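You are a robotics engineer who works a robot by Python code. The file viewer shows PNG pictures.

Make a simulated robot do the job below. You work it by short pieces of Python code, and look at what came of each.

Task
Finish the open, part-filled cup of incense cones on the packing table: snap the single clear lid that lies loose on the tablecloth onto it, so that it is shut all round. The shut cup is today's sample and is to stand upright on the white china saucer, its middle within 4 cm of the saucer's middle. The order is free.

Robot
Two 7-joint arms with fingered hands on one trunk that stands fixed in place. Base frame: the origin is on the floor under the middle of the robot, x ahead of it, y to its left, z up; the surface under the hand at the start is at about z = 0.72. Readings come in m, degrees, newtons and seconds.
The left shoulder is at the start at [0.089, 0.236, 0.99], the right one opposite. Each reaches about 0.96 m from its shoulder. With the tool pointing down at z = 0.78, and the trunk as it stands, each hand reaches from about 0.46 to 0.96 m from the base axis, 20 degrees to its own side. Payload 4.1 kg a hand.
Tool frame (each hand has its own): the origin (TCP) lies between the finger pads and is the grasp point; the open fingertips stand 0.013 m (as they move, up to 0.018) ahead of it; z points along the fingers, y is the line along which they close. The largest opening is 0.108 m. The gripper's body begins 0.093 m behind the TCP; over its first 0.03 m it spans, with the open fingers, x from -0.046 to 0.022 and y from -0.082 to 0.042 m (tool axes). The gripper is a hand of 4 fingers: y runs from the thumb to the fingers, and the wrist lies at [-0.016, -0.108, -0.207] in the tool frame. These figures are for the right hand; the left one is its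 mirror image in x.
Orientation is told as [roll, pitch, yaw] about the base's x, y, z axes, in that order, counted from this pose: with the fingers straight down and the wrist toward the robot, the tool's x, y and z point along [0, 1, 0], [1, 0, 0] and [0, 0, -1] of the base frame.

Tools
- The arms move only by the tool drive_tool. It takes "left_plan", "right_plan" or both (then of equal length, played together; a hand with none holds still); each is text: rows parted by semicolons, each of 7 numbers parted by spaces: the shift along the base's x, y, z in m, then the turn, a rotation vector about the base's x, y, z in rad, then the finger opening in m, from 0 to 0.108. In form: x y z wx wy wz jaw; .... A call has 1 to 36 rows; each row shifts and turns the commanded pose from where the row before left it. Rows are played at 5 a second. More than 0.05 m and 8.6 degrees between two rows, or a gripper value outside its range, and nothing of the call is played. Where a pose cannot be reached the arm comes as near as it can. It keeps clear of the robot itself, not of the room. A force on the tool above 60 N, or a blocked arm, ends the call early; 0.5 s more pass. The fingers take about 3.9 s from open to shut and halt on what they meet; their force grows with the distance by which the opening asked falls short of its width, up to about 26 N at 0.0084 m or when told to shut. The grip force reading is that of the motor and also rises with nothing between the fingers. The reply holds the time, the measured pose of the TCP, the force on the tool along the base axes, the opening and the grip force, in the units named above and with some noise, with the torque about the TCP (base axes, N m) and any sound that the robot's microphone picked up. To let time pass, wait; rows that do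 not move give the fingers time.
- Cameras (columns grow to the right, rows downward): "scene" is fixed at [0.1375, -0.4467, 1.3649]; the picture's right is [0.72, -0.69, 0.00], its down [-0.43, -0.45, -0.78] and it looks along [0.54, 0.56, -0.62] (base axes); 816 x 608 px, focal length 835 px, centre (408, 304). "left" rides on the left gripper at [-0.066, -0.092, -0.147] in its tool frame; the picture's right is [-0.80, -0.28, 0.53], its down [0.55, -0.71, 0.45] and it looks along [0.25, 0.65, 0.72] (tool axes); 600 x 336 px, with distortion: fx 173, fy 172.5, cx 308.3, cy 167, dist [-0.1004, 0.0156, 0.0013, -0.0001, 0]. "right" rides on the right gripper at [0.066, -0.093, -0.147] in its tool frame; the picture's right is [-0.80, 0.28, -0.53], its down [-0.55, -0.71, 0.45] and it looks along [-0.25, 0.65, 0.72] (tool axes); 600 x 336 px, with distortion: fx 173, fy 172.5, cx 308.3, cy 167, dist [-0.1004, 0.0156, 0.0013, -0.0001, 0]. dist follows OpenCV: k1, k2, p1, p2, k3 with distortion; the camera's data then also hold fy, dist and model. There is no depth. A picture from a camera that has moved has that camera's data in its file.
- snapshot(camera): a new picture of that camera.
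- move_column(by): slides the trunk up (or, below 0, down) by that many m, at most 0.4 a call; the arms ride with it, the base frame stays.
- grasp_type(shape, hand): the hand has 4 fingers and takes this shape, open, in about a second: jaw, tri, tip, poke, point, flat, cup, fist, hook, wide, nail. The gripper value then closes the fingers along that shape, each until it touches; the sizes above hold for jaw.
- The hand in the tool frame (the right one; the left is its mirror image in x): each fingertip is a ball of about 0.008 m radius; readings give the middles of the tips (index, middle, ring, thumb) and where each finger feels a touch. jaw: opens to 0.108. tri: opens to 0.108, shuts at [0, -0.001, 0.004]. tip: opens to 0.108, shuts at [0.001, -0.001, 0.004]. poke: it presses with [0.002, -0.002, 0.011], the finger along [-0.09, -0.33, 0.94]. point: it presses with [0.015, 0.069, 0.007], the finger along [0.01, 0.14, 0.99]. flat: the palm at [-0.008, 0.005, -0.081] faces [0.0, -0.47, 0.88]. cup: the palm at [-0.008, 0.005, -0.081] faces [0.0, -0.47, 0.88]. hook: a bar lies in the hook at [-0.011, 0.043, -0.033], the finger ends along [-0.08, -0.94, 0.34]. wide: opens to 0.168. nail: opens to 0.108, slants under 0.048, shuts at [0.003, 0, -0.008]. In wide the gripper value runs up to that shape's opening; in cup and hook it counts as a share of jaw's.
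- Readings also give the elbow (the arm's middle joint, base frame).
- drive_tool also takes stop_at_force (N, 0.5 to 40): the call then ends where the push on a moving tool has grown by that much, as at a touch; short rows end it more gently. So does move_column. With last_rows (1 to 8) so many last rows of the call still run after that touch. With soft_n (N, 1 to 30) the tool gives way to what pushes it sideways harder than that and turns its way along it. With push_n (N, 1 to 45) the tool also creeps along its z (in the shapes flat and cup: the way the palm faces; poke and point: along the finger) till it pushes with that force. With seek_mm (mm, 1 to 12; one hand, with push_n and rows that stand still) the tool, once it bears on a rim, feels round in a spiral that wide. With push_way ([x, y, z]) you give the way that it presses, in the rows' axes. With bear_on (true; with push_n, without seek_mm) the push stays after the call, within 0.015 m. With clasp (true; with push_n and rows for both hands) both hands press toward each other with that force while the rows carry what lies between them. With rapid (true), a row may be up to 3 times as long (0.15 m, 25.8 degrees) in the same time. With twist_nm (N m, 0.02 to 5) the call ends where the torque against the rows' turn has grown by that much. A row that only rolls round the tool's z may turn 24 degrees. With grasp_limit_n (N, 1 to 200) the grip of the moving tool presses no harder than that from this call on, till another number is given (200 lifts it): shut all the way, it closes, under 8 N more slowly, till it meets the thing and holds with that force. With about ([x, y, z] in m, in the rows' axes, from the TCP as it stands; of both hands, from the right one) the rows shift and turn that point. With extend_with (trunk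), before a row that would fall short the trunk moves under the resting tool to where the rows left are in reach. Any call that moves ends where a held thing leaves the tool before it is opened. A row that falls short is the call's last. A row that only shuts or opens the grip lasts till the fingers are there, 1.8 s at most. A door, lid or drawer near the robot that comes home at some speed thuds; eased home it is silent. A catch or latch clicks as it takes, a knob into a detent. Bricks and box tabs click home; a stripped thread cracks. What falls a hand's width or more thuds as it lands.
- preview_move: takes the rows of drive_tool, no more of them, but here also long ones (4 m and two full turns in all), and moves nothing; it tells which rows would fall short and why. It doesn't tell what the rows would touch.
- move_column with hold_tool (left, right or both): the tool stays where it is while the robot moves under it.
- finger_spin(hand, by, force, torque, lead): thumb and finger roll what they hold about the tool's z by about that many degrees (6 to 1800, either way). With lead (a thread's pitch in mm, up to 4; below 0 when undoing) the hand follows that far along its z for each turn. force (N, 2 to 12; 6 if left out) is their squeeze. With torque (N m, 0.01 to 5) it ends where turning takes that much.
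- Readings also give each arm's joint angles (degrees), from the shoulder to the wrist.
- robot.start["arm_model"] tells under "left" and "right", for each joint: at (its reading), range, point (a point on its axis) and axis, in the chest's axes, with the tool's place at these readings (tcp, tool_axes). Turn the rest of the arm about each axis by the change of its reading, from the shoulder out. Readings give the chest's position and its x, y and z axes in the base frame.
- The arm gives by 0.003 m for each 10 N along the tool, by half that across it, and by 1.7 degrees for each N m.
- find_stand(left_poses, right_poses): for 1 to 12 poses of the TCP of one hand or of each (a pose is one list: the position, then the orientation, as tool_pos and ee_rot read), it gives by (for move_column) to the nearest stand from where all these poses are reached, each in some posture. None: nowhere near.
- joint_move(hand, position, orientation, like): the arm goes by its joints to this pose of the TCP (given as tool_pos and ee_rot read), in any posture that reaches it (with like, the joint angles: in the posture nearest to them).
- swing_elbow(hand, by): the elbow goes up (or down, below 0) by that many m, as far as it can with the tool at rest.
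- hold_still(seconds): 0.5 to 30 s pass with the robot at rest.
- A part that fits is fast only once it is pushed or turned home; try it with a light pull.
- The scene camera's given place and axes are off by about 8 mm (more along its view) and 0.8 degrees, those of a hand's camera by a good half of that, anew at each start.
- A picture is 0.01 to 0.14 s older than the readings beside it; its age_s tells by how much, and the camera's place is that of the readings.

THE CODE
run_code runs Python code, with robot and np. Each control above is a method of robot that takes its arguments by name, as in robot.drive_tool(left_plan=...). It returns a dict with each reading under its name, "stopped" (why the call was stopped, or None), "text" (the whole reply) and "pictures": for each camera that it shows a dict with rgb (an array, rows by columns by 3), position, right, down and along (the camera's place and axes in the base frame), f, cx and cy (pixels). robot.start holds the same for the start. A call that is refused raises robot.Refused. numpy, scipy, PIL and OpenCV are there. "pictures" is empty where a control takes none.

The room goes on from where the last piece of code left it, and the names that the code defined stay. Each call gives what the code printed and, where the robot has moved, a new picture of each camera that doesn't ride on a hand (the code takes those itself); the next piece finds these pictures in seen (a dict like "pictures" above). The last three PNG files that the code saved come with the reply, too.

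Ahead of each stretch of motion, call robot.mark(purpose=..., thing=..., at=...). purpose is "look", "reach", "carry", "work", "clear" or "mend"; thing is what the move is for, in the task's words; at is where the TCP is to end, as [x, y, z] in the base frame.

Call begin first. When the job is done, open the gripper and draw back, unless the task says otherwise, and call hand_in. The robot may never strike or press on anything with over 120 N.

Request:
begin()

```text
The code runs in /workdir/runs/start0.
t: 0.0
left_tool_pos: [0.6159, 0.2764, 0.9831]
left_ee_rot: [0.0, 0.1, 0.0]
left_wrist_force: [0.4, 0.9, -0.3]
left_moment: [0.0, 0.0, -0.01]
left_gripper_width: 0.1076
left_gripper_force: 0.1
left_shape: jaw
left_fingertips: [[-0.0089, 0.0603, 0.0036], [0.0095, 0.0625, 0.004], [0.0276, 0.0624, 0.0002], [0.0071, -0.0611, 0.0018]]
left_joint angles: [61.1, 54.0, -16.5, 121.0, 62.7, -115.4, 54.1]
left_elbow: [0.3755, 0.485, 0.9364]
right_tool_pos: [0.6197, -0.2651, 0.9579]
right_ee_rot: [0.0, 0.1, 0.0]
right_wrist_force: [-0.2, 0.2, 0.7]
right_moment: [-0.03, 0.02, 0.02]
right_gripper_width: 0.1078
right_gripper_force: 0.0
right_shape: jaw
right_fingertips: [[0.0089, 0.0602, 0.004], [-0.0095, 0.0622, 0.0038], [-0.0287, 0.0621, -0.0001], [-0.0066, -0.0606, 0.0021]]
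right_joint angles: [75.3, 72.1, -41.1, 101.3, -105.3, 89.0, -136.6]
right_elbow: [0.3245, -0.5338, 1.0484]
trunk travel left (down, up): [-0.486, 0.454]
chest position: [0.0045, 0.0005, 0.9784]
chest axes: [[1.0, 0.0, -0.0042], [0.0, 1.0, 0.0002], [0.0042, -0.0002, 1.0]]
at 0 s; pictures: scene
```

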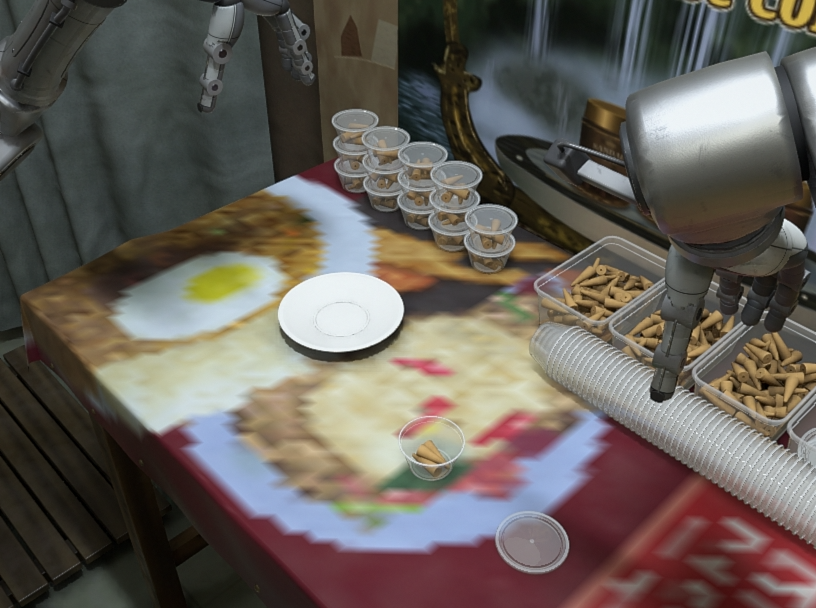

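```python
from PIL import Image
import cv2, json
print(robot.start.keys())
print(robot.start['arm_model'])
def save(a,n,s=1):
    im=Image.fromarray(a)
    if s!=1: im=im.resize((int(im.width*s),int(im.height*s)),Image.LANCZOS)
    im.save(n)
S=robot.snapshot(camera='scene')['pictures']['scene']
L=robot.snapshot(camera='left')['pictures']['left']
R=robot.snapshot(camera='right')['pictures']['right']
for p in (S,L,R): print({k:v for k,v in p.items() if k!='rgb'})
save(S['rgb'][380:600,360:620],'a.png',4)
save(L['rgb'],'l.png',2);save(R['rgb'],'r.png',2)
```

```text
dict_keys(['stopped', 'text', 't', 'left_tool_pos', 'left_ee_rot', 'left_wrist_force', 'left_moment', 'left_gripper_width', 'left_gripper_force', 'left_shape', 'left_fingertips', 'left_joint angles', 'left_elbow', 'right_tool_pos', 'right_ee_rot', 'right_wrist_force', 'right_moment', 'right_gripper_width', 'right_gripper_force', 'right_shape', 'right_fingertips', 'right_joint angles', 'right_elbow', 'trunk travel left (down, up)', 'chest position', 'chest axes', 'pictures', 'arm_model'])
{'left': {'at': [61.1, 54.04, -16.51, 121.01, 62.66, -115.36, 54.11], 'range': [[-66.0, 170.0], [-23.0, 147.0], [-147.0, 147.0], [2.0, 144.0], [-164.0, 164.0], [-115.0, 115.0], [-172.0, 172.0]], 'point': [[0.0659, 0.1658, 0.0006], [0.0849, 0.2361, 0.0114], [0.1654, 0.315, -0.0104], [0.3726, 0.4853, -0.0404], [0.4186, 0.4194, 0.0352], [0.4967, 0.2934, 0.2158], [0.5301, 0.2934, 0.1721]], 'axis': [[0.0012, -0.9554, -0.2953], [0.4798, -0.2586, 0.8384], [-0.7013, -0.6872, 0.1894], [0.3692, -0.5774, -0.7282], [-0.1613, 0.7319, -0.6621], [-0.6435, -0.5866, -0.4917], [-0.607, -0.0002, 0.7947]], 'slides': [False, False, False, False, False, False, False], 'tcp': [0.6063, 0.2772, 0.0096], 'tool_axes': [[-0.0006, 1.0, -0.0002], [1.0, 0.0006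, 0.0065], [0.0065, -0.0002, -1.0]]}, 'right': {'at': [75.26, 72.09, -41.09, 101.3, -105.26, 89.02, -136.6], 'range': [[-66.0, 170.0], [-23.0, 147.0], [-147.0, 147.0], [2.0, 144.0], [-164.0, 164.0], [-115.0, 115.0], [-172.0, 172.0]], 'point': [[0.0659, -0.1655, 0.0006], [0.0869, -0.2343, 0.0162], [0.1507, -0.329, 0.0282], [0.322, -0.5332, 0.0706], [0.4056, -0.4828, 0.1218], [0.5018, -0.2811, 0.1905], [0.5353, -0.2811, 0.1469]], 'axis': [[-0.0012, -0.9553, 0.2957], [-0.2506, -0.286, -0.9249], [0.5557, -0.8248, 0.1044], [-0.4328, -0.1797, 0.8834], [0.5872, 0.6874, 0.4275], [-0.546, 0.7262, -0.4178], [0.6076, -0.0001, -0.7943]], 'slides': [False, False, False, False, False, False, False], 'tcp': [0.6116, -0.265, -0.0156], 'tool_axes': [[-0.0003, 1.0, -0.0004], [1.0, 0.0003, 0.0072], [0.0072, -0.0004, -1.0]]}}
{'position': array([ 0.1375, -0.4467,  1.3649]), 'right': array([ 0.719, -0.695,  0.   ]), 'down': array([-0.4326, -0.4475, -0.7827]), 'along': array([ 0.544 ,  0.5627, -0.6224]), 'f': 835.2, 'cx': 408.0, 'cy': 304.0, 'age_s': 0.04}
{'position': array([0.5214, 0.2109, 1.131 ]), 'right': array([-0.2837, -0.7986, -0.5309]), 'down': array([-0.7074,  0.548 , -0.4463]), 'along': array([ 0.6473,  0.2489, -0.7204]), 'f': 173.0, 'cx': 308.3, 'cy': 167.0, 'fy': 172.5, 'dist': array([-1.004e-01,  1.560e-02,  1.300e-03, -1.000e-04,  0.000e+00]), 'model': 'radial', 'age_s': 0.037}
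{'position': array([ 0.527 , -0.2004,  1.1043]), 'right': array([ 0.2863, -0.7977,  0.5307]), 'down': array([-0.7058, -0.5502, -0.4463]), 'along': array([ 0.6479, -0.2468, -0.7206]), 'f': 173.0, 'cx': 308.3, 'cy': 167.0, 'fy': 172.5, 'dist': array([-1.004e-01,  1.560e-02,  1.300e-03, -1.000e-04,  0.000e+00]), 'model': 'radial', 'age_s': 0.045}
at 0 s; pictures: a.png, l.png, r.png
```

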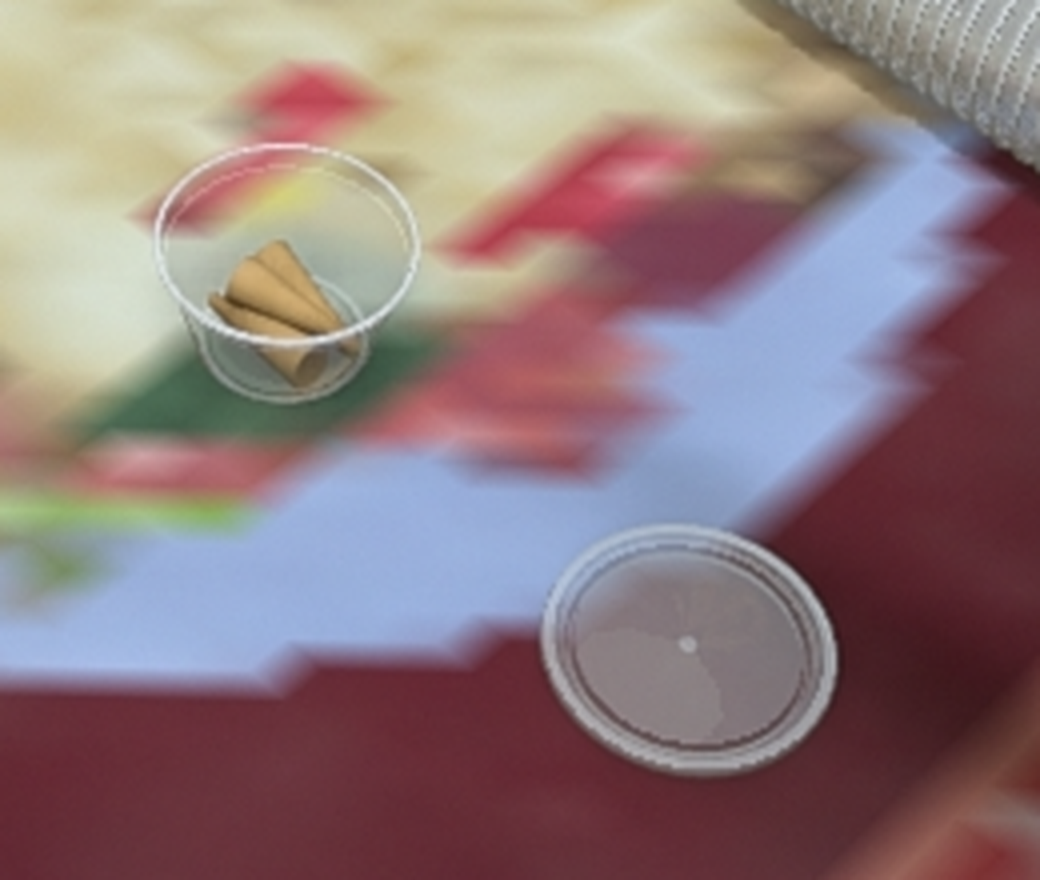

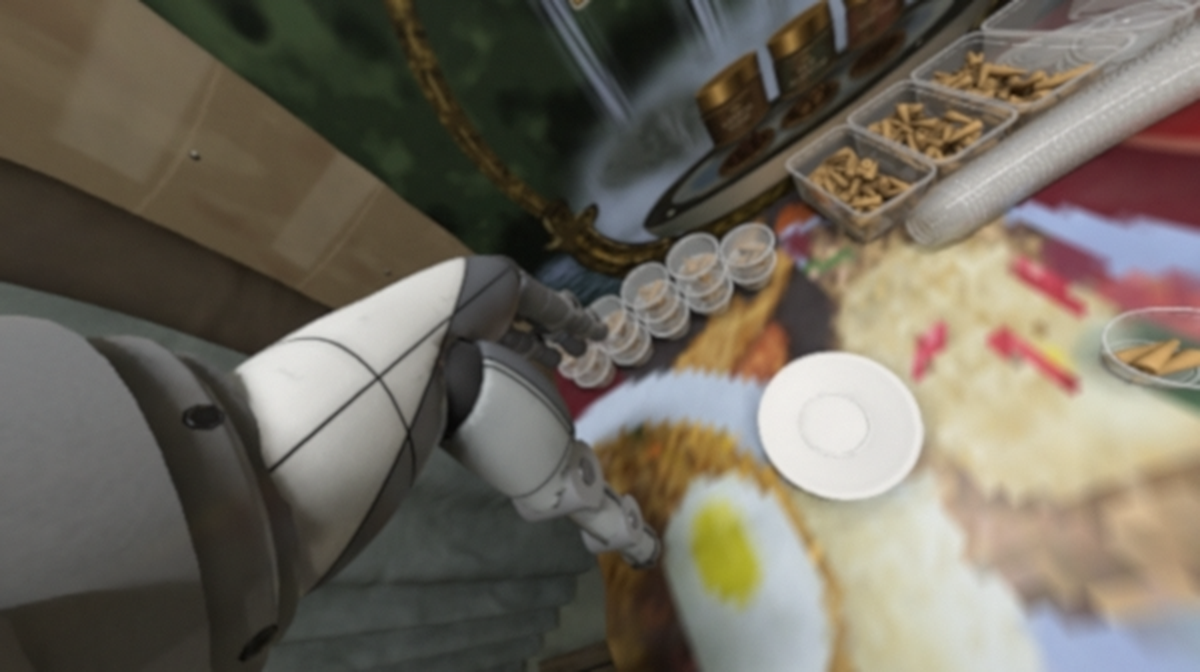

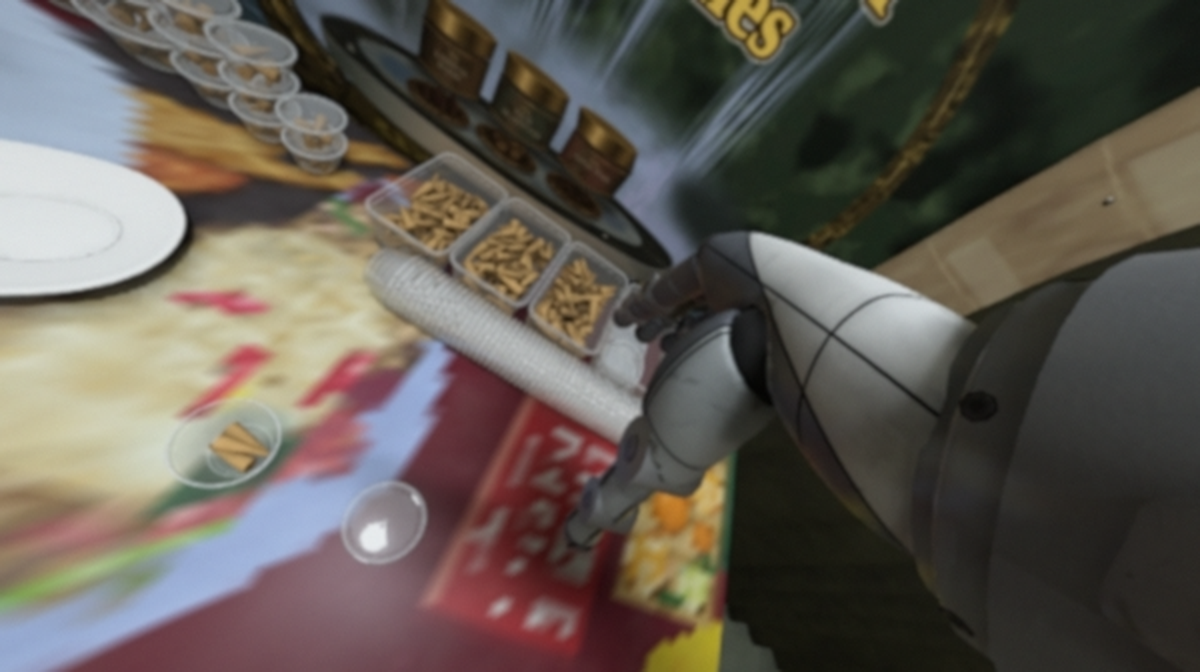

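```python
from scipy.spatial.transform import Rotation as Rot
from scipy.optimize import least_squares
def Kof(p): return np.array([[p['f'],0,p['cx']],[0,p.get('fy',p['f']),p['cy']],[0,0,1.]])
def Rof(p): return np.array([p['right'],p['down'],p['along']],float)
def ray(p,u,v):
    d=np.array(p.get('dist',np.zeros(5)),float)
    n=cv2.undistortPointsIter(np.array([[[u,v]]],float),Kof(p),d,None,None,(3,100,1e-9))[0,0]
    r=Rof(p).T@np.array([n[0],n[1],1]); return r/np.linalg.norm(r)
def onz(p,u,v,z):
    r=ray(p,u,v); o=np.array(p['position']); return o+r*(z-o[2])/r[2]
def proj(p,X):
    X=np.atleast_2d(X)-np.array(p['position']); c=X@Rof(p).T
    return cv2.projectPoints(c,np.zeros(3),np.zeros(3),Kof(p),np.array(p.get('dist',np.zeros(5)),float))[0][:,0]
def tri(obs):
    A=np.zeros((3,3));b=np.zeros(3)
    for p,u,v in obs:
        r=ray(p,u,v);M=np.eye(3)-np.outer(r,r);A+=M;b+=M@np.array(p['position'])
    X=np.linalg.solve(A,b)
    return X,[np.linalg.norm(np.cross(X-np.array(p['position']),ray(p,u,v))) for p,u,v in obs]
print('lid',tri([(S,531.5,540.8),(R,192,260.5)]))
print('cup rim',tri([(S,431.7,440.5),(R,112,222)]))
print('cup bot',tri([(S,430.8,464.5),(R,118.5,224)]))
print('saucer',tri([(S,341.5,319.5),(L,417,212.5)]))
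for z in (0.72,0.725,0.73): print(z,onz(S,531.5,540.8,z),onz(R,192,260.5,z), np.linalg.norm(onz(S,495.5,541.5,z)-onz(S,569,541.5,z)))
for z in (0.75,0.76,0.77): print(z,onz(S,431.7,440.5,z),onz(R,112,222,z), np.linalg.norm(onz(S,398.7,440.5,z)-onz(S,464.7,440.5,z)))
print(onz(S,430.8,464.5,.72),onz(S,341.5,319.5,.725))
save(S['rgb'][500:585,485:580],'a.png',10)
save(S['rgb'][405:490,385:480],'b.png',10)
save(S['rgb'][100:290,320:530],'c.png',5)
```

```text
lid (array([ 0.53433553, -0.19694224,  0.73045118]), [np.float64(0.0006077440097948316), np.float64(0.00060774400979481)])
cup rim (array([ 0.53060003, -0.07308115,  0.76754777]), [np.float64(0.0004014187530882938), np.float64(0.00040141875308811803)])
cup bot (array([ 0.53314969, -0.06883412,  0.72834815]), [np.float64(0.0007877644233720685), np.float64(0.0007877644233721641)])
saucer (array([0.61471237, 0.16640471, 0.72518537]), [np.float64(0.003439876336017518), np.float64(0.0034398763360176787)])
0.72 [ 0.54053801 -0.19230867  0.72      ] [ 0.53487725 -0.19737185  0.72      ] 0.06716521613727407
0.725 [ 0.5374132 -0.194281   0.725    ] [ 0.53477476 -0.19741125  0.725     ] 0.06664447481197343
0.73 [ 0.53428839 -0.19625333  0.73      ] [ 0.53467227 -0.19745065  0.73      ] 0.06612373348667283
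0.75 [ 0.54209664 -0.06165659  0.75      ] [ 0.53092954 -0.06687121  0.75      ] 0.06476025380688323
0.76 [ 0.53551676 -0.06791848  0.76      ] [ 0.53081863 -0.07064001  0.76      ] 0.06370707030051005
0.77 [ 0.52893688 -0.07418036  0.77      ] [ 0.53070772 -0.07440882  0.77      ] 0.06265388679413694
[ 0.5384666  -0.06472956  0.72      ] [0.6184592  0.16587948 0.725     ]
at 0 s; pictures: a.png, b.png, c.png
```

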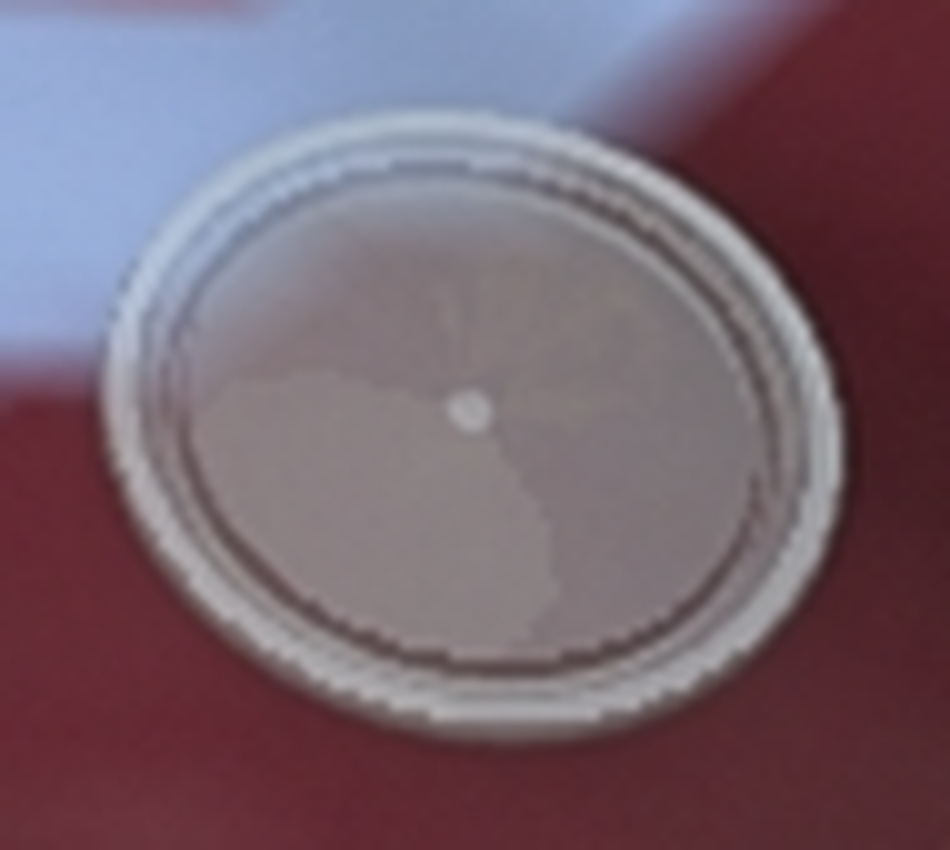

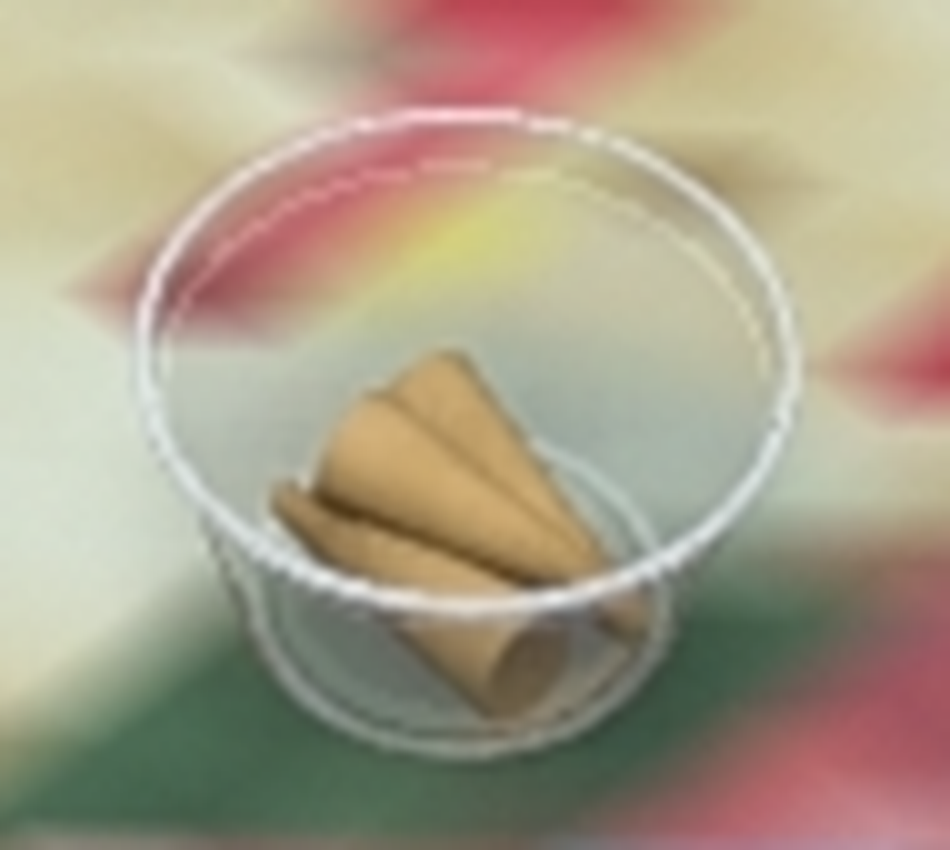

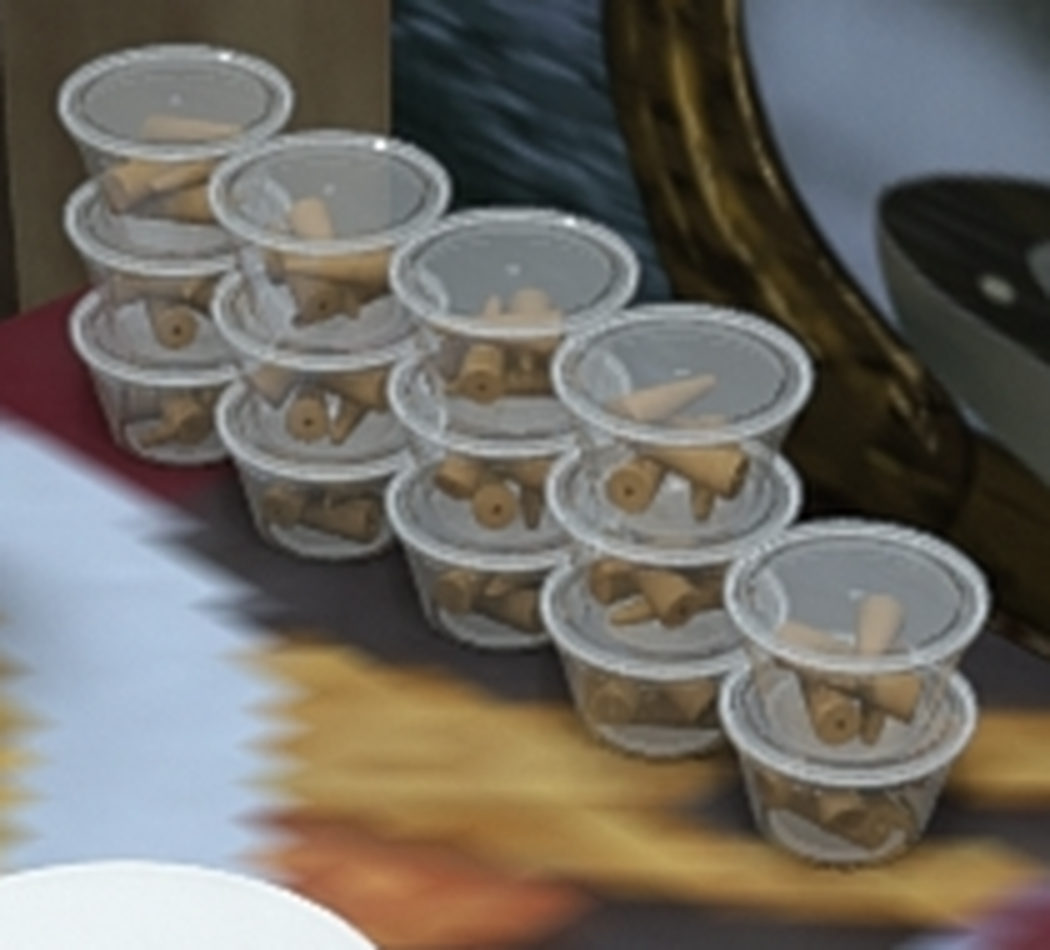

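```python
R0=np.array([[0,1,0],[1,0,0],[0,0,-1.]]).T
def Rtool(rpy): return Rot.from_euler('xyz',rpy,degrees=True).as_matrix()@R0
def rows_from(P,Q,W):
    out=[]
    for i in range(1,len(P)):
        d=P[i]-P[i-1]; w=(Q[i]*Q[i-1].inv()).as_rotvec()
        out.append(' '.join('%.5f'%x for x in [*d,*w,W[i]]))
    return '; '.join(out)
def ease(n):
    t=np.linspace(0,1,n+1); return 0.5-0.5*np.cos(np.pi*t)
def bez(C,s):
    C=[np.array(c,float) for c in C]
    while len(C)>1: C=[a*(1-s)+b*s for a,b in zip(C[:-1],C[1:])]
    return C[0]
def plan(C,r0,r1,w0,w1,n,lin=False):
    s=np.linspace(0,1,n+1) if lin else ease(n)
    q0=Rot.from_euler('xyz',r0,degrees=True);q1=Rot.from_euler('xyz',r1,degrees=True)
    rv=(q1*q0.inv()).as_rotvec()
    return rows_from([bez(C,x) for x in s],[Rot.from_rotvec(rv*x)*q0 for x in s],[w0+(w1-w0)*x for x in s])
st=robot.start
p0=np.array(st['left_tool_pos'])
for yaw in (-45,-60):
    pl=plan([p0,[0.55,0.0,0.90],[0.535,-0.197,0.78]],[0,0,0],[0,0,yaw],0.108,0.085,20)
    pl+='; 0 0 -0.04 0 0 0 0.085; 0 0 0.06 0 0 0 0.065; 0 0.125 0 0 0 0 0.065; 0 0 -0.03 0 0 0 0.065;0 0 0.05 0 0 0 0.065; 0.085 0.237 0 0 0 0.4 0.065; 0 0 -0.05 0 0 0 0.065'
    print(yaw,robot.preview_move(left_plan=pl)['text'])
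def avg(cam,n=8):
    ps=[robot.snapshot(camera=cam)['pictures'][cam] for i in range(n)]
    p=dict(ps[-1]); p['f32']=np.mean([q['rgb'].astype(np.float32) for q in ps],0); p['rgb']=np.clip(p['f32']+.5,0,255).astype(np.uint8)
    for k in ('position','right','down','along'): p[k]=np.mean([q[k] for q in ps],0)
    return p
S0=avg('scene');L0=avg('left');R0p=avg('right')
print(robot.snapshot(camera='left')['text'])
print(L0['position'],L['position'],R0p['position'],R['position'])
save(S0['rgb'][500:585,485:580],'a.png',10)
save(R0p['rgb'][180:300,70:230],'b.png',7)
```

```text
-45 every row is in reach
left fingertips at the last pose, as now bent (base frame): [[0.671, 0.135, 0.767], [0.679, 0.152, 0.767], [0.685, 0.168, 0.771], [0.563, 0.195, 0.769]]
-60 every row is in reach
left fingertips at the last pose, as now bent (base frame): [[0.661, 0.122, 0.767], [0.673, 0.136, 0.767], [0.684, 0.151, 0.771], [0.573, 0.208, 0.769]]
taken
[0.5214 0.2109 1.131 ] [0.5214 0.2109 1.131 ] [ 0.527  -0.2004  1.1043] [ 0.527  -0.2004  1.1043]
at 0 s; pictures: scene, a.png, b.png
```

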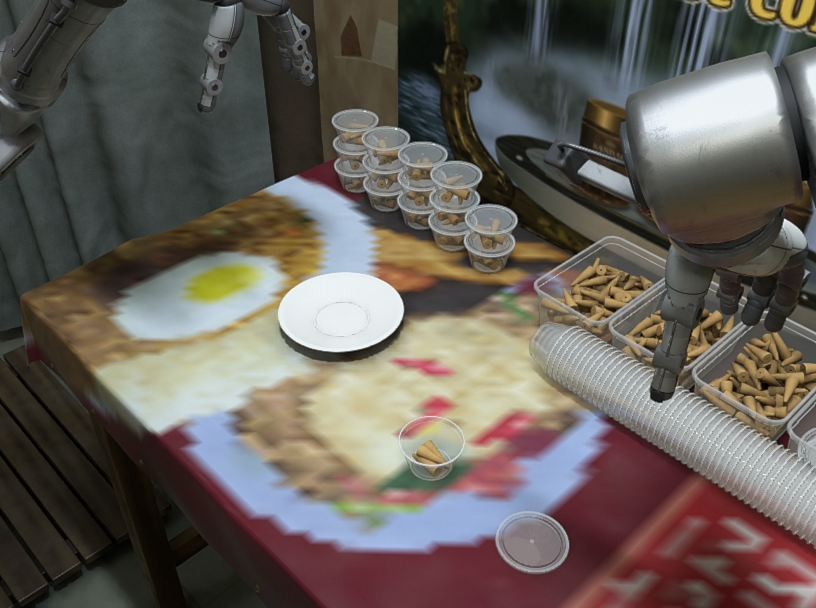

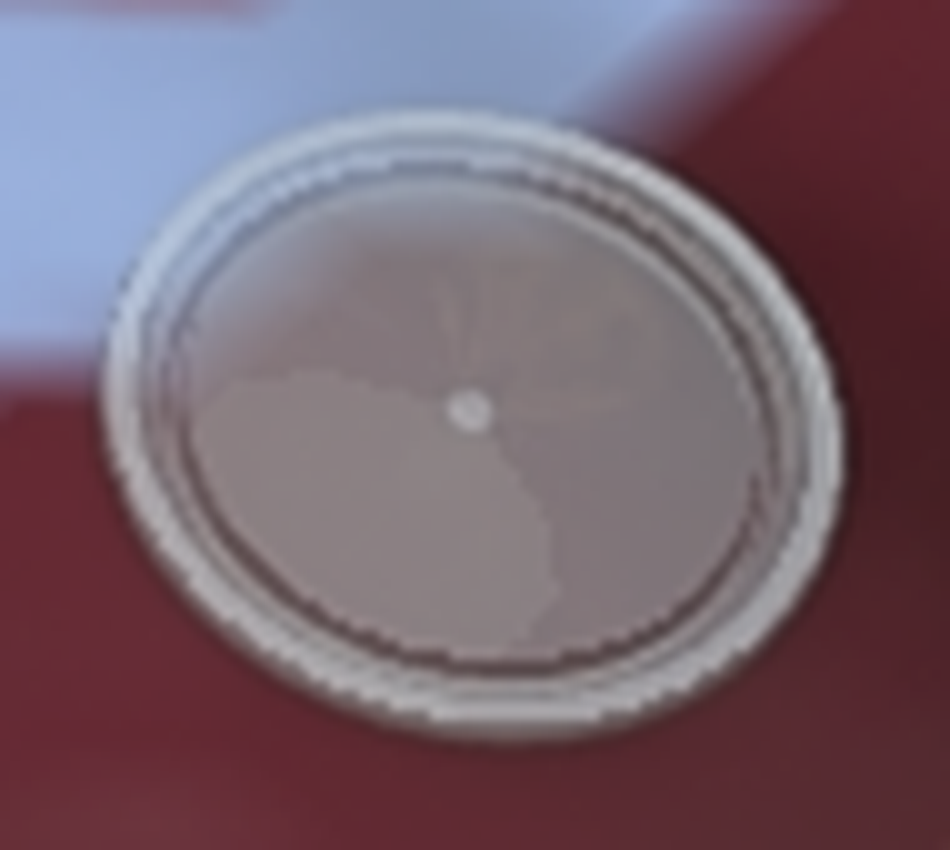

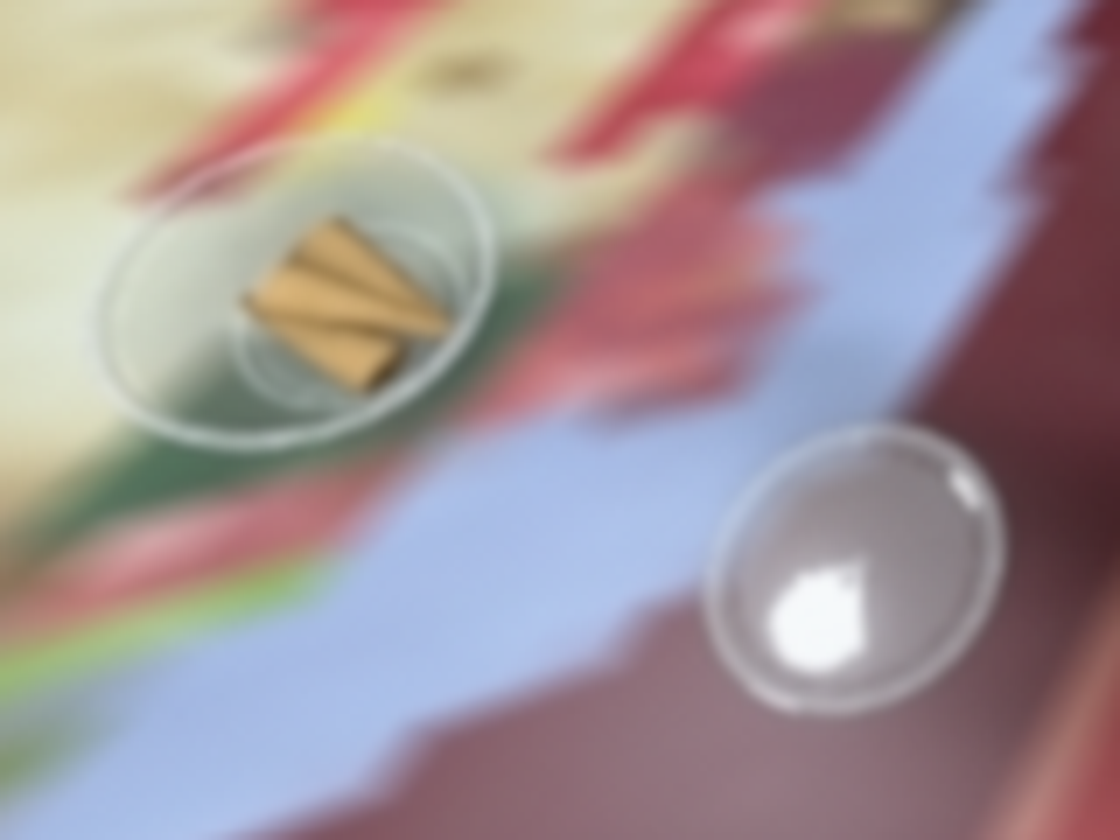

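```python
robot.mark(purpose='reach',thing='the clear lid',at=[0.535,-0.197,0.74])
r=robot.grasp_type(shape='tri',hand='left')
print(r['left_fingertips'])
pl=plan([np.array(r['left_tool_pos']),[0.54,-0.02,0.88],[0.535,-0.195,0.785]],[0,0,0],[0,0,-45],0.108,0.082,20)
r=robot.drive_tool(left_plan=pl); print(r['text'])
S1=avg('scene');L1=avg('left');R1=avg('right');r1=r
save(L1['rgb'],'l.png',2);save(R1['rgb'],'r.png',2);save(S1['rgb'][380:600,400:680],'a.png',4)
```

```text
[[-0.0103, 0.0611, 0.0038], [0.0095, 0.0625, 0.004], [0.027, -0.0075, -0.0564], [0.0071, -0.0611, 0.0018]]
t: 5.4
left_tool_pos: [0.5343, -0.196, 0.785]
left_ee_rot: [-0.1, 0.3, -44.9]
left_wrist_force: [0.0, -0.9, -0.5]
left_moment: [0.01, 0.01, 0.01]
left_gripper_width: 0.0832
left_gripper_force: 0.1
left_shape: tri
left_fingertips: [[-0.0097, 0.0491, 0.0051], [0.0093, 0.0494, 0.0034], [0.0267, -0.0081, -0.0603], [0.0052, -0.0487, 0.003]]
left_joint angles: [75.1, 15.7, -65.5, 110.1, 46.6, -82.2, 59.0]
left_elbow: [0.464, 0.2248, 0.9018]
right_tool_pos: [0.6201, -0.2663, 0.9566]
right_ee_rot: [0.1, 0.1, 0.0]
right_wrist_force: [-0.1, -0.2, -0.1]
right_moment: [-0.02, 0.0, 0.01]
right_gripper_width: 0.1078
right_gripper_force: 0.0
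right_shape: jaw
right_fingertips: [[0.0089, 0.0602, 0.004], [-0.0095, 0.0622, 0.0038], [-0.0287, 0.0621, -0.0001], [-0.0066, -0.0606, 0.0021]]
right_joint angles: [75.4, 72.0, -41.1, 101.3, -105.3, 89.2, -136.5]
right_elbow: [0.3282, -0.5319, 1.0467]
left joints allow a turn about the tool's z of: [120.0, -110.0]
trunk travel left (down, up): [-0.486, 0.454]
chest position: [0.0041, -0.0008, 0.9791]
chest axes: [[1.0, 0.0, -0.0043], [0.0, 1.0, 0.0018], [0.0043, -0.0018, 1.0]]
at 5 s; pictures: scene, l.png, r.png, a.png
```

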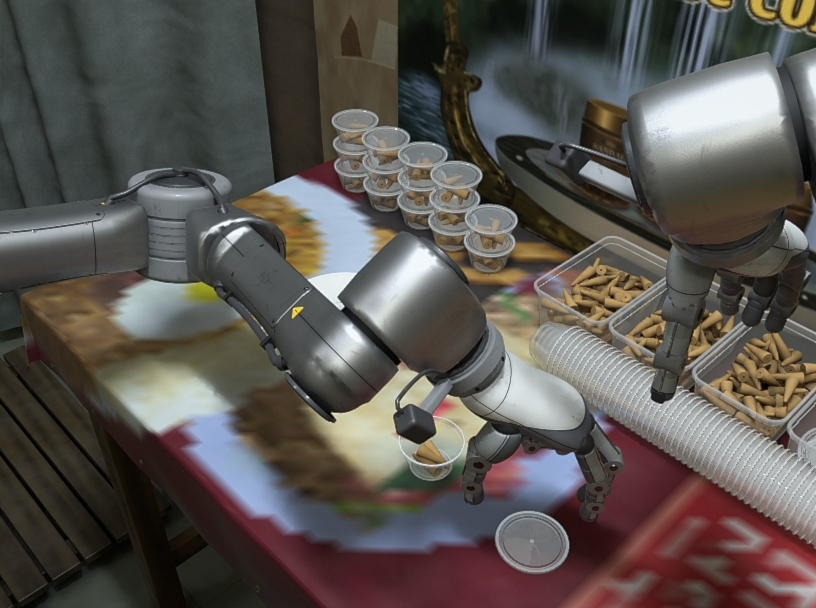

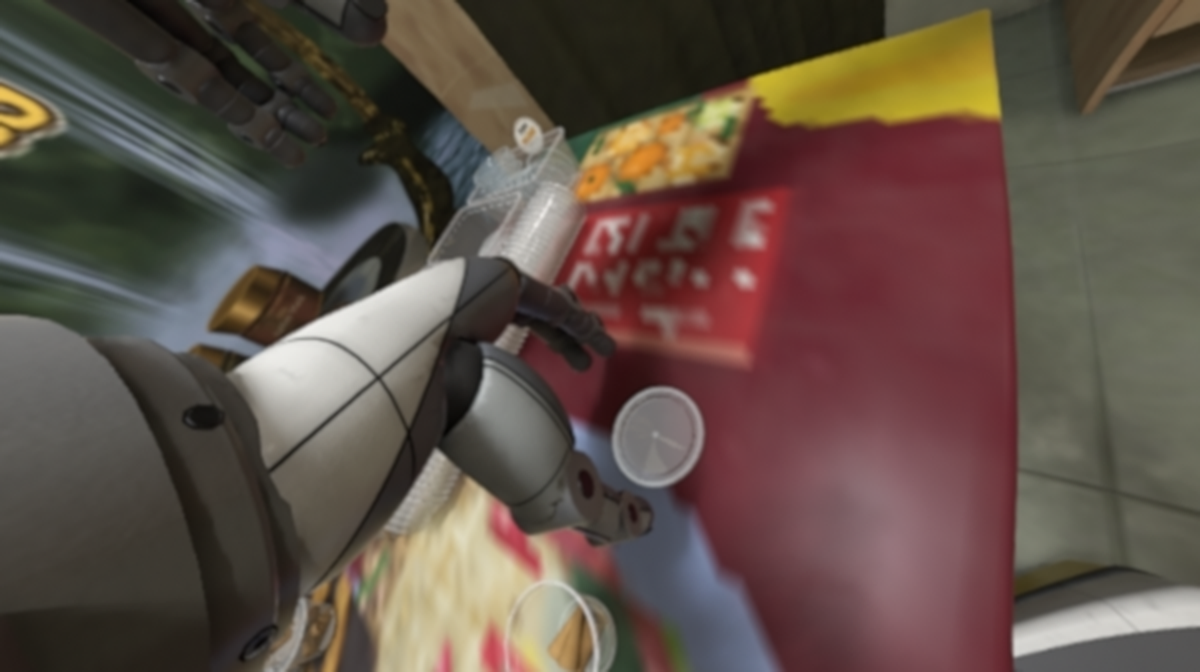

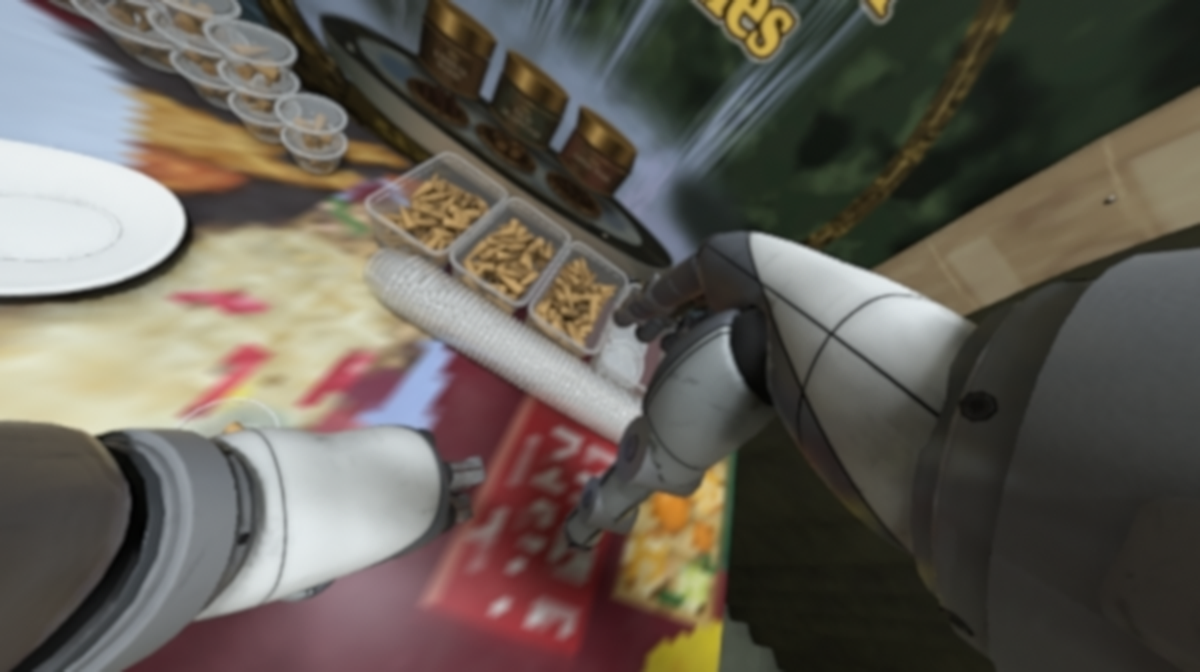

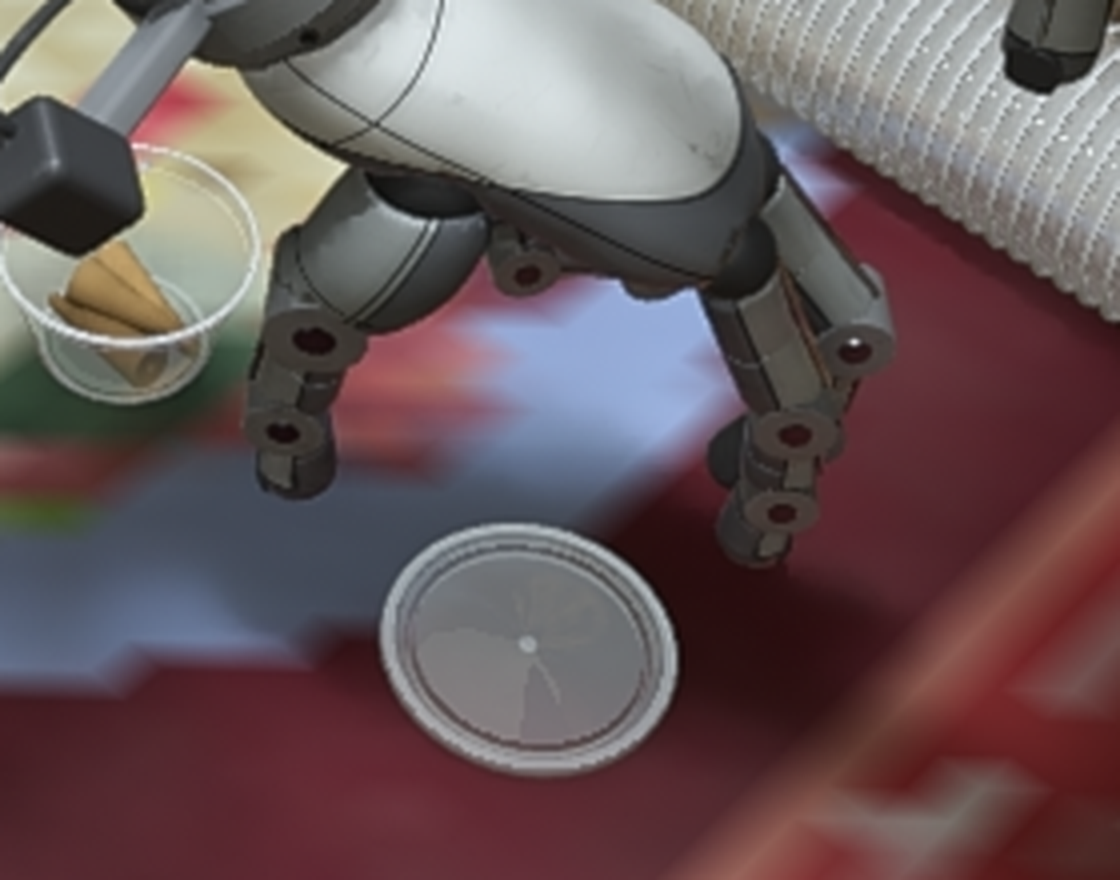

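```python
def tips(r,h='left'):
    return np.array(r[h+'_tool_pos'])+np.array(r[h+'_fingertips'])@Rtool(r[h+'_ee_rot']).T
def crop(p,box,s,balls=(),curves=(),gain=1.0):
    x0,y0,x1,y1=box
    im=cv2.resize(p['rgb'][y0:y1,x0:x1],None,fx=s,fy=s,interpolation=cv2.INTER_CUBIC)
    im=np.ascontiguousarray((255*(im/255.)**(1/gain)).astype(np.uint8))
    for X in balls:
        d=X-p['position'];d/=np.linalg.norm(d);a=np.cross(d,[0,0,1]);a/=np.linalg.norm(a);b=np.cross(d,a)
        curves=list(curves)+[np.array([X+0.008*(a*np.cos(t)+b*np.sin(t)) for t in np.linspace(0,2*np.pi,40)])]
    for C in curves:
        uv=(proj(p,C)-[x0,y0]+.5)*s-.5
        cv2.polylines(im,[np.round(uv*16).astype(np.int32)],False,(0,255,0),1,cv2.LINE_AA,4)
    return im
T=tips(r1)[[0,1,3]]
save(crop(S1,(440,430,640,590),5,T,gain=1.6),'a.png')
save(crop(L1,(270,140,370,290),7,T,gain=1.6),'b.png')
a=crop(S0,(180,30,330,130),5,tips(st),gain=1.6);b=crop(S0,(640,280,790,410),5,tips(st,'right'),gain=1.6)
save(np.vstack([a,b]),'c.png')
print(tri([(S0,531.4,540.5),(R0p,191.8,260.7),(L1,327.7,217)]))
for z in (.72,.725,.73): print(onz(L1,327.7,217,z))
```

```text
(array([ 0.5355313 , -0.19441616,  0.72886677]), [np.float64(0.0010486170419421793), np.float64(0.0031720519437073006), np.float64(0.004120633738296908)])
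[ 0.54210591 -0.19117739  0.72      ]
[ 0.53929107 -0.19083632  0.725     ]
[ 0.53647624 -0.19049525  0.73      ]
at 5 s; pictures: a.png, b.png, c.png
```

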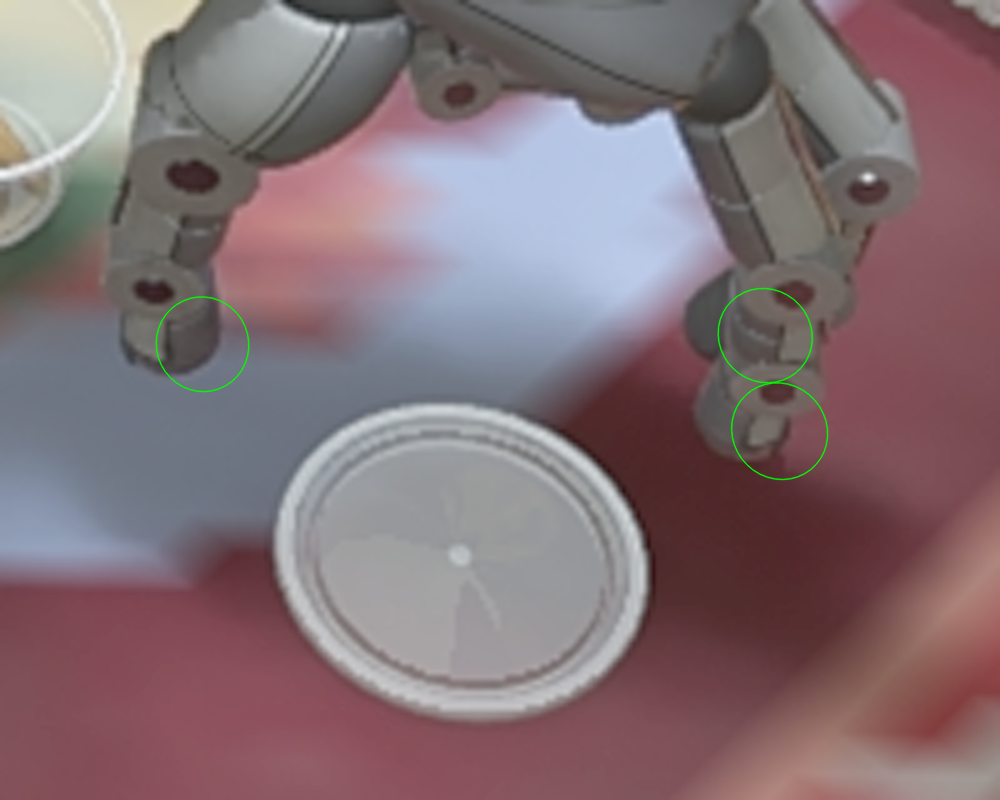

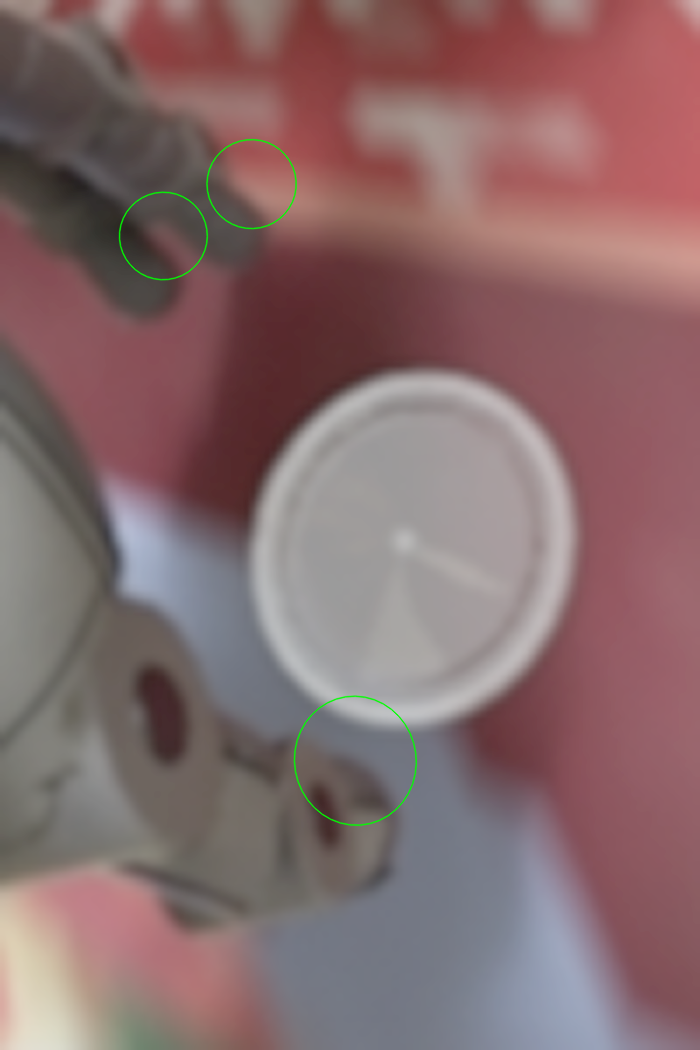

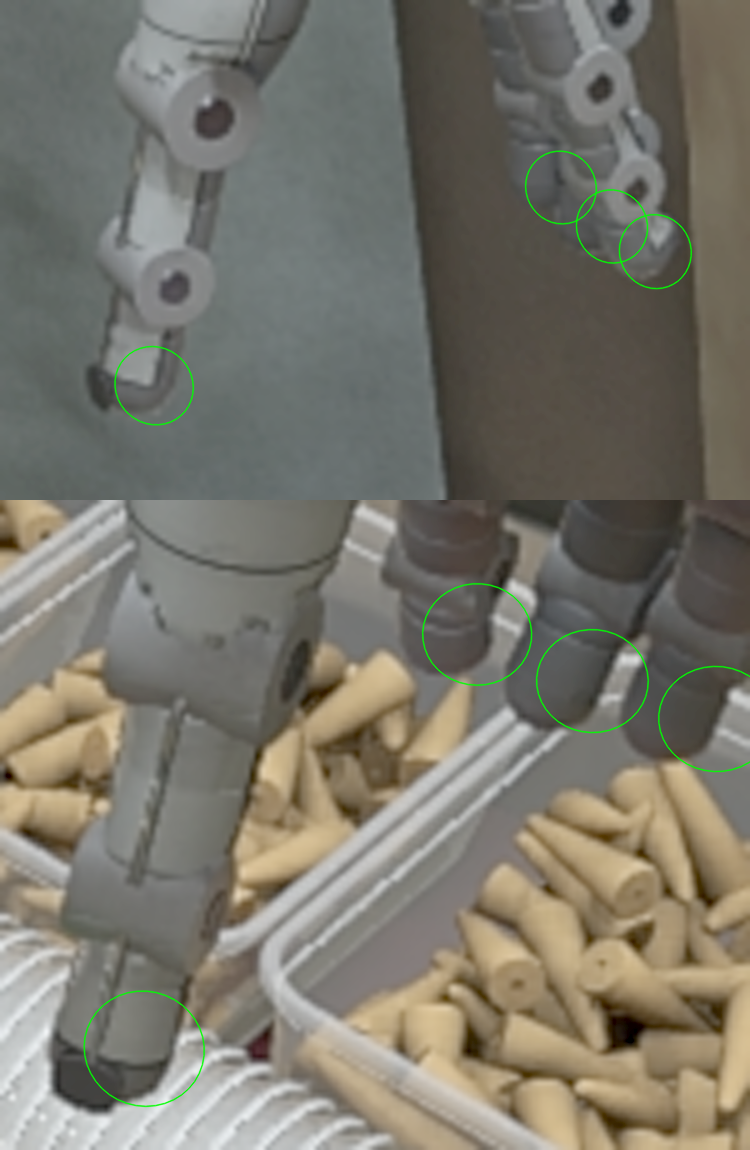

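```python
def corr(p,d):
    q=dict(p);Rm=Rof(p);U,_,Vt=np.linalg.svd(Rm);Rm=U@Vt
    q['position']=np.array(p['position'])+Rm.T@d[:3]
    Rn=Rot.from_rotvec(d[3:6]).as_matrix()@Rm
    q['right'],q['down'],q['along']=Rn; return q
GX=np.arange(0.40,0.92,0.001);GY=np.arange(-0.75,0.56,0.001)
def ortho(p,z,GX=GX,GY=GY):
    X,Y=np.meshgrid(GX,GY,indexing='ij');P=np.stack([X,Y,np.full_like(X,z)],-1).reshape(-1,3)
    c=(P-p['position'])@Rof(p).T; x=c[:,0]/c[:,2];y=c[:,1]/c[:,2];r2=x*x+y*y
    k=np.array(p.get('dist',np.zeros(5)));f=1+k[0]*r2+k[1]*r2*r2
    u=p['f']*(x*f+2*k[2]*x*y+k[3]*(r2+2*x*x))+p['cx'];v=p.get('fy',p['f'])*(y*f+k[2]*(r2+2*y*y)+2*k[3]*x*y)+p['cy']
    u[c[:,2]<0.02]=-10
    return cv2.remap(p['rgb'],u.reshape(X.shape).astype(np.float32),v.reshape(X.shape).astype(np.float32),cv2.INTER_CUBIC)
def cp(box,s,u,v): return ((u+.5)/s-.5+box[0],(v+.5)/s-.5+box[1])
T1=tips(r1);T0=tips(st);TR=tips(st,'right')
tipobs=[('s',S1,T1[3],cp((440,430),5,177,331)),('s',S1,T1[0],cp((440,430),5,738,418)),('s',S1,T1[1],cp((440,430),5,726,320)),
('l',L1,T1[0],cp((270,140),7,228,235)),('l',L1,T1[1],cp((270,140),7,142,285)),('l',L1,T1[3],cp((270,140),7,340,818)),
('s',S0,T0[3],cp((180,30),5,142,375)),('s',S0,T0[0],cp((180,30),5,645,243)),
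('s',S0,TR[3],cp((640,280),5,118,538)),('s',S0,TR[0],cp((640,280),5,445,128)),('s',S0,TR[1],cp((640,280),5,555,180)),('s',S0,TR[2],cp((640,280),5,672,213))]
ims=[ortho(p,0.722) for p in (S0,L0,R0p,L1)]
save(np.vstack([i[::-1,::-1] for i in ims[:2]]),'a.png');save(np.vstack([i[::-1,::-1] for i in ims[2:]]),'b.png')
save(crop(R0p,(270,130,370,290),7,TR,gain=1.6),'c.png')
```

```text
at 5 s; pictures: a.png, b.png, c.png
```

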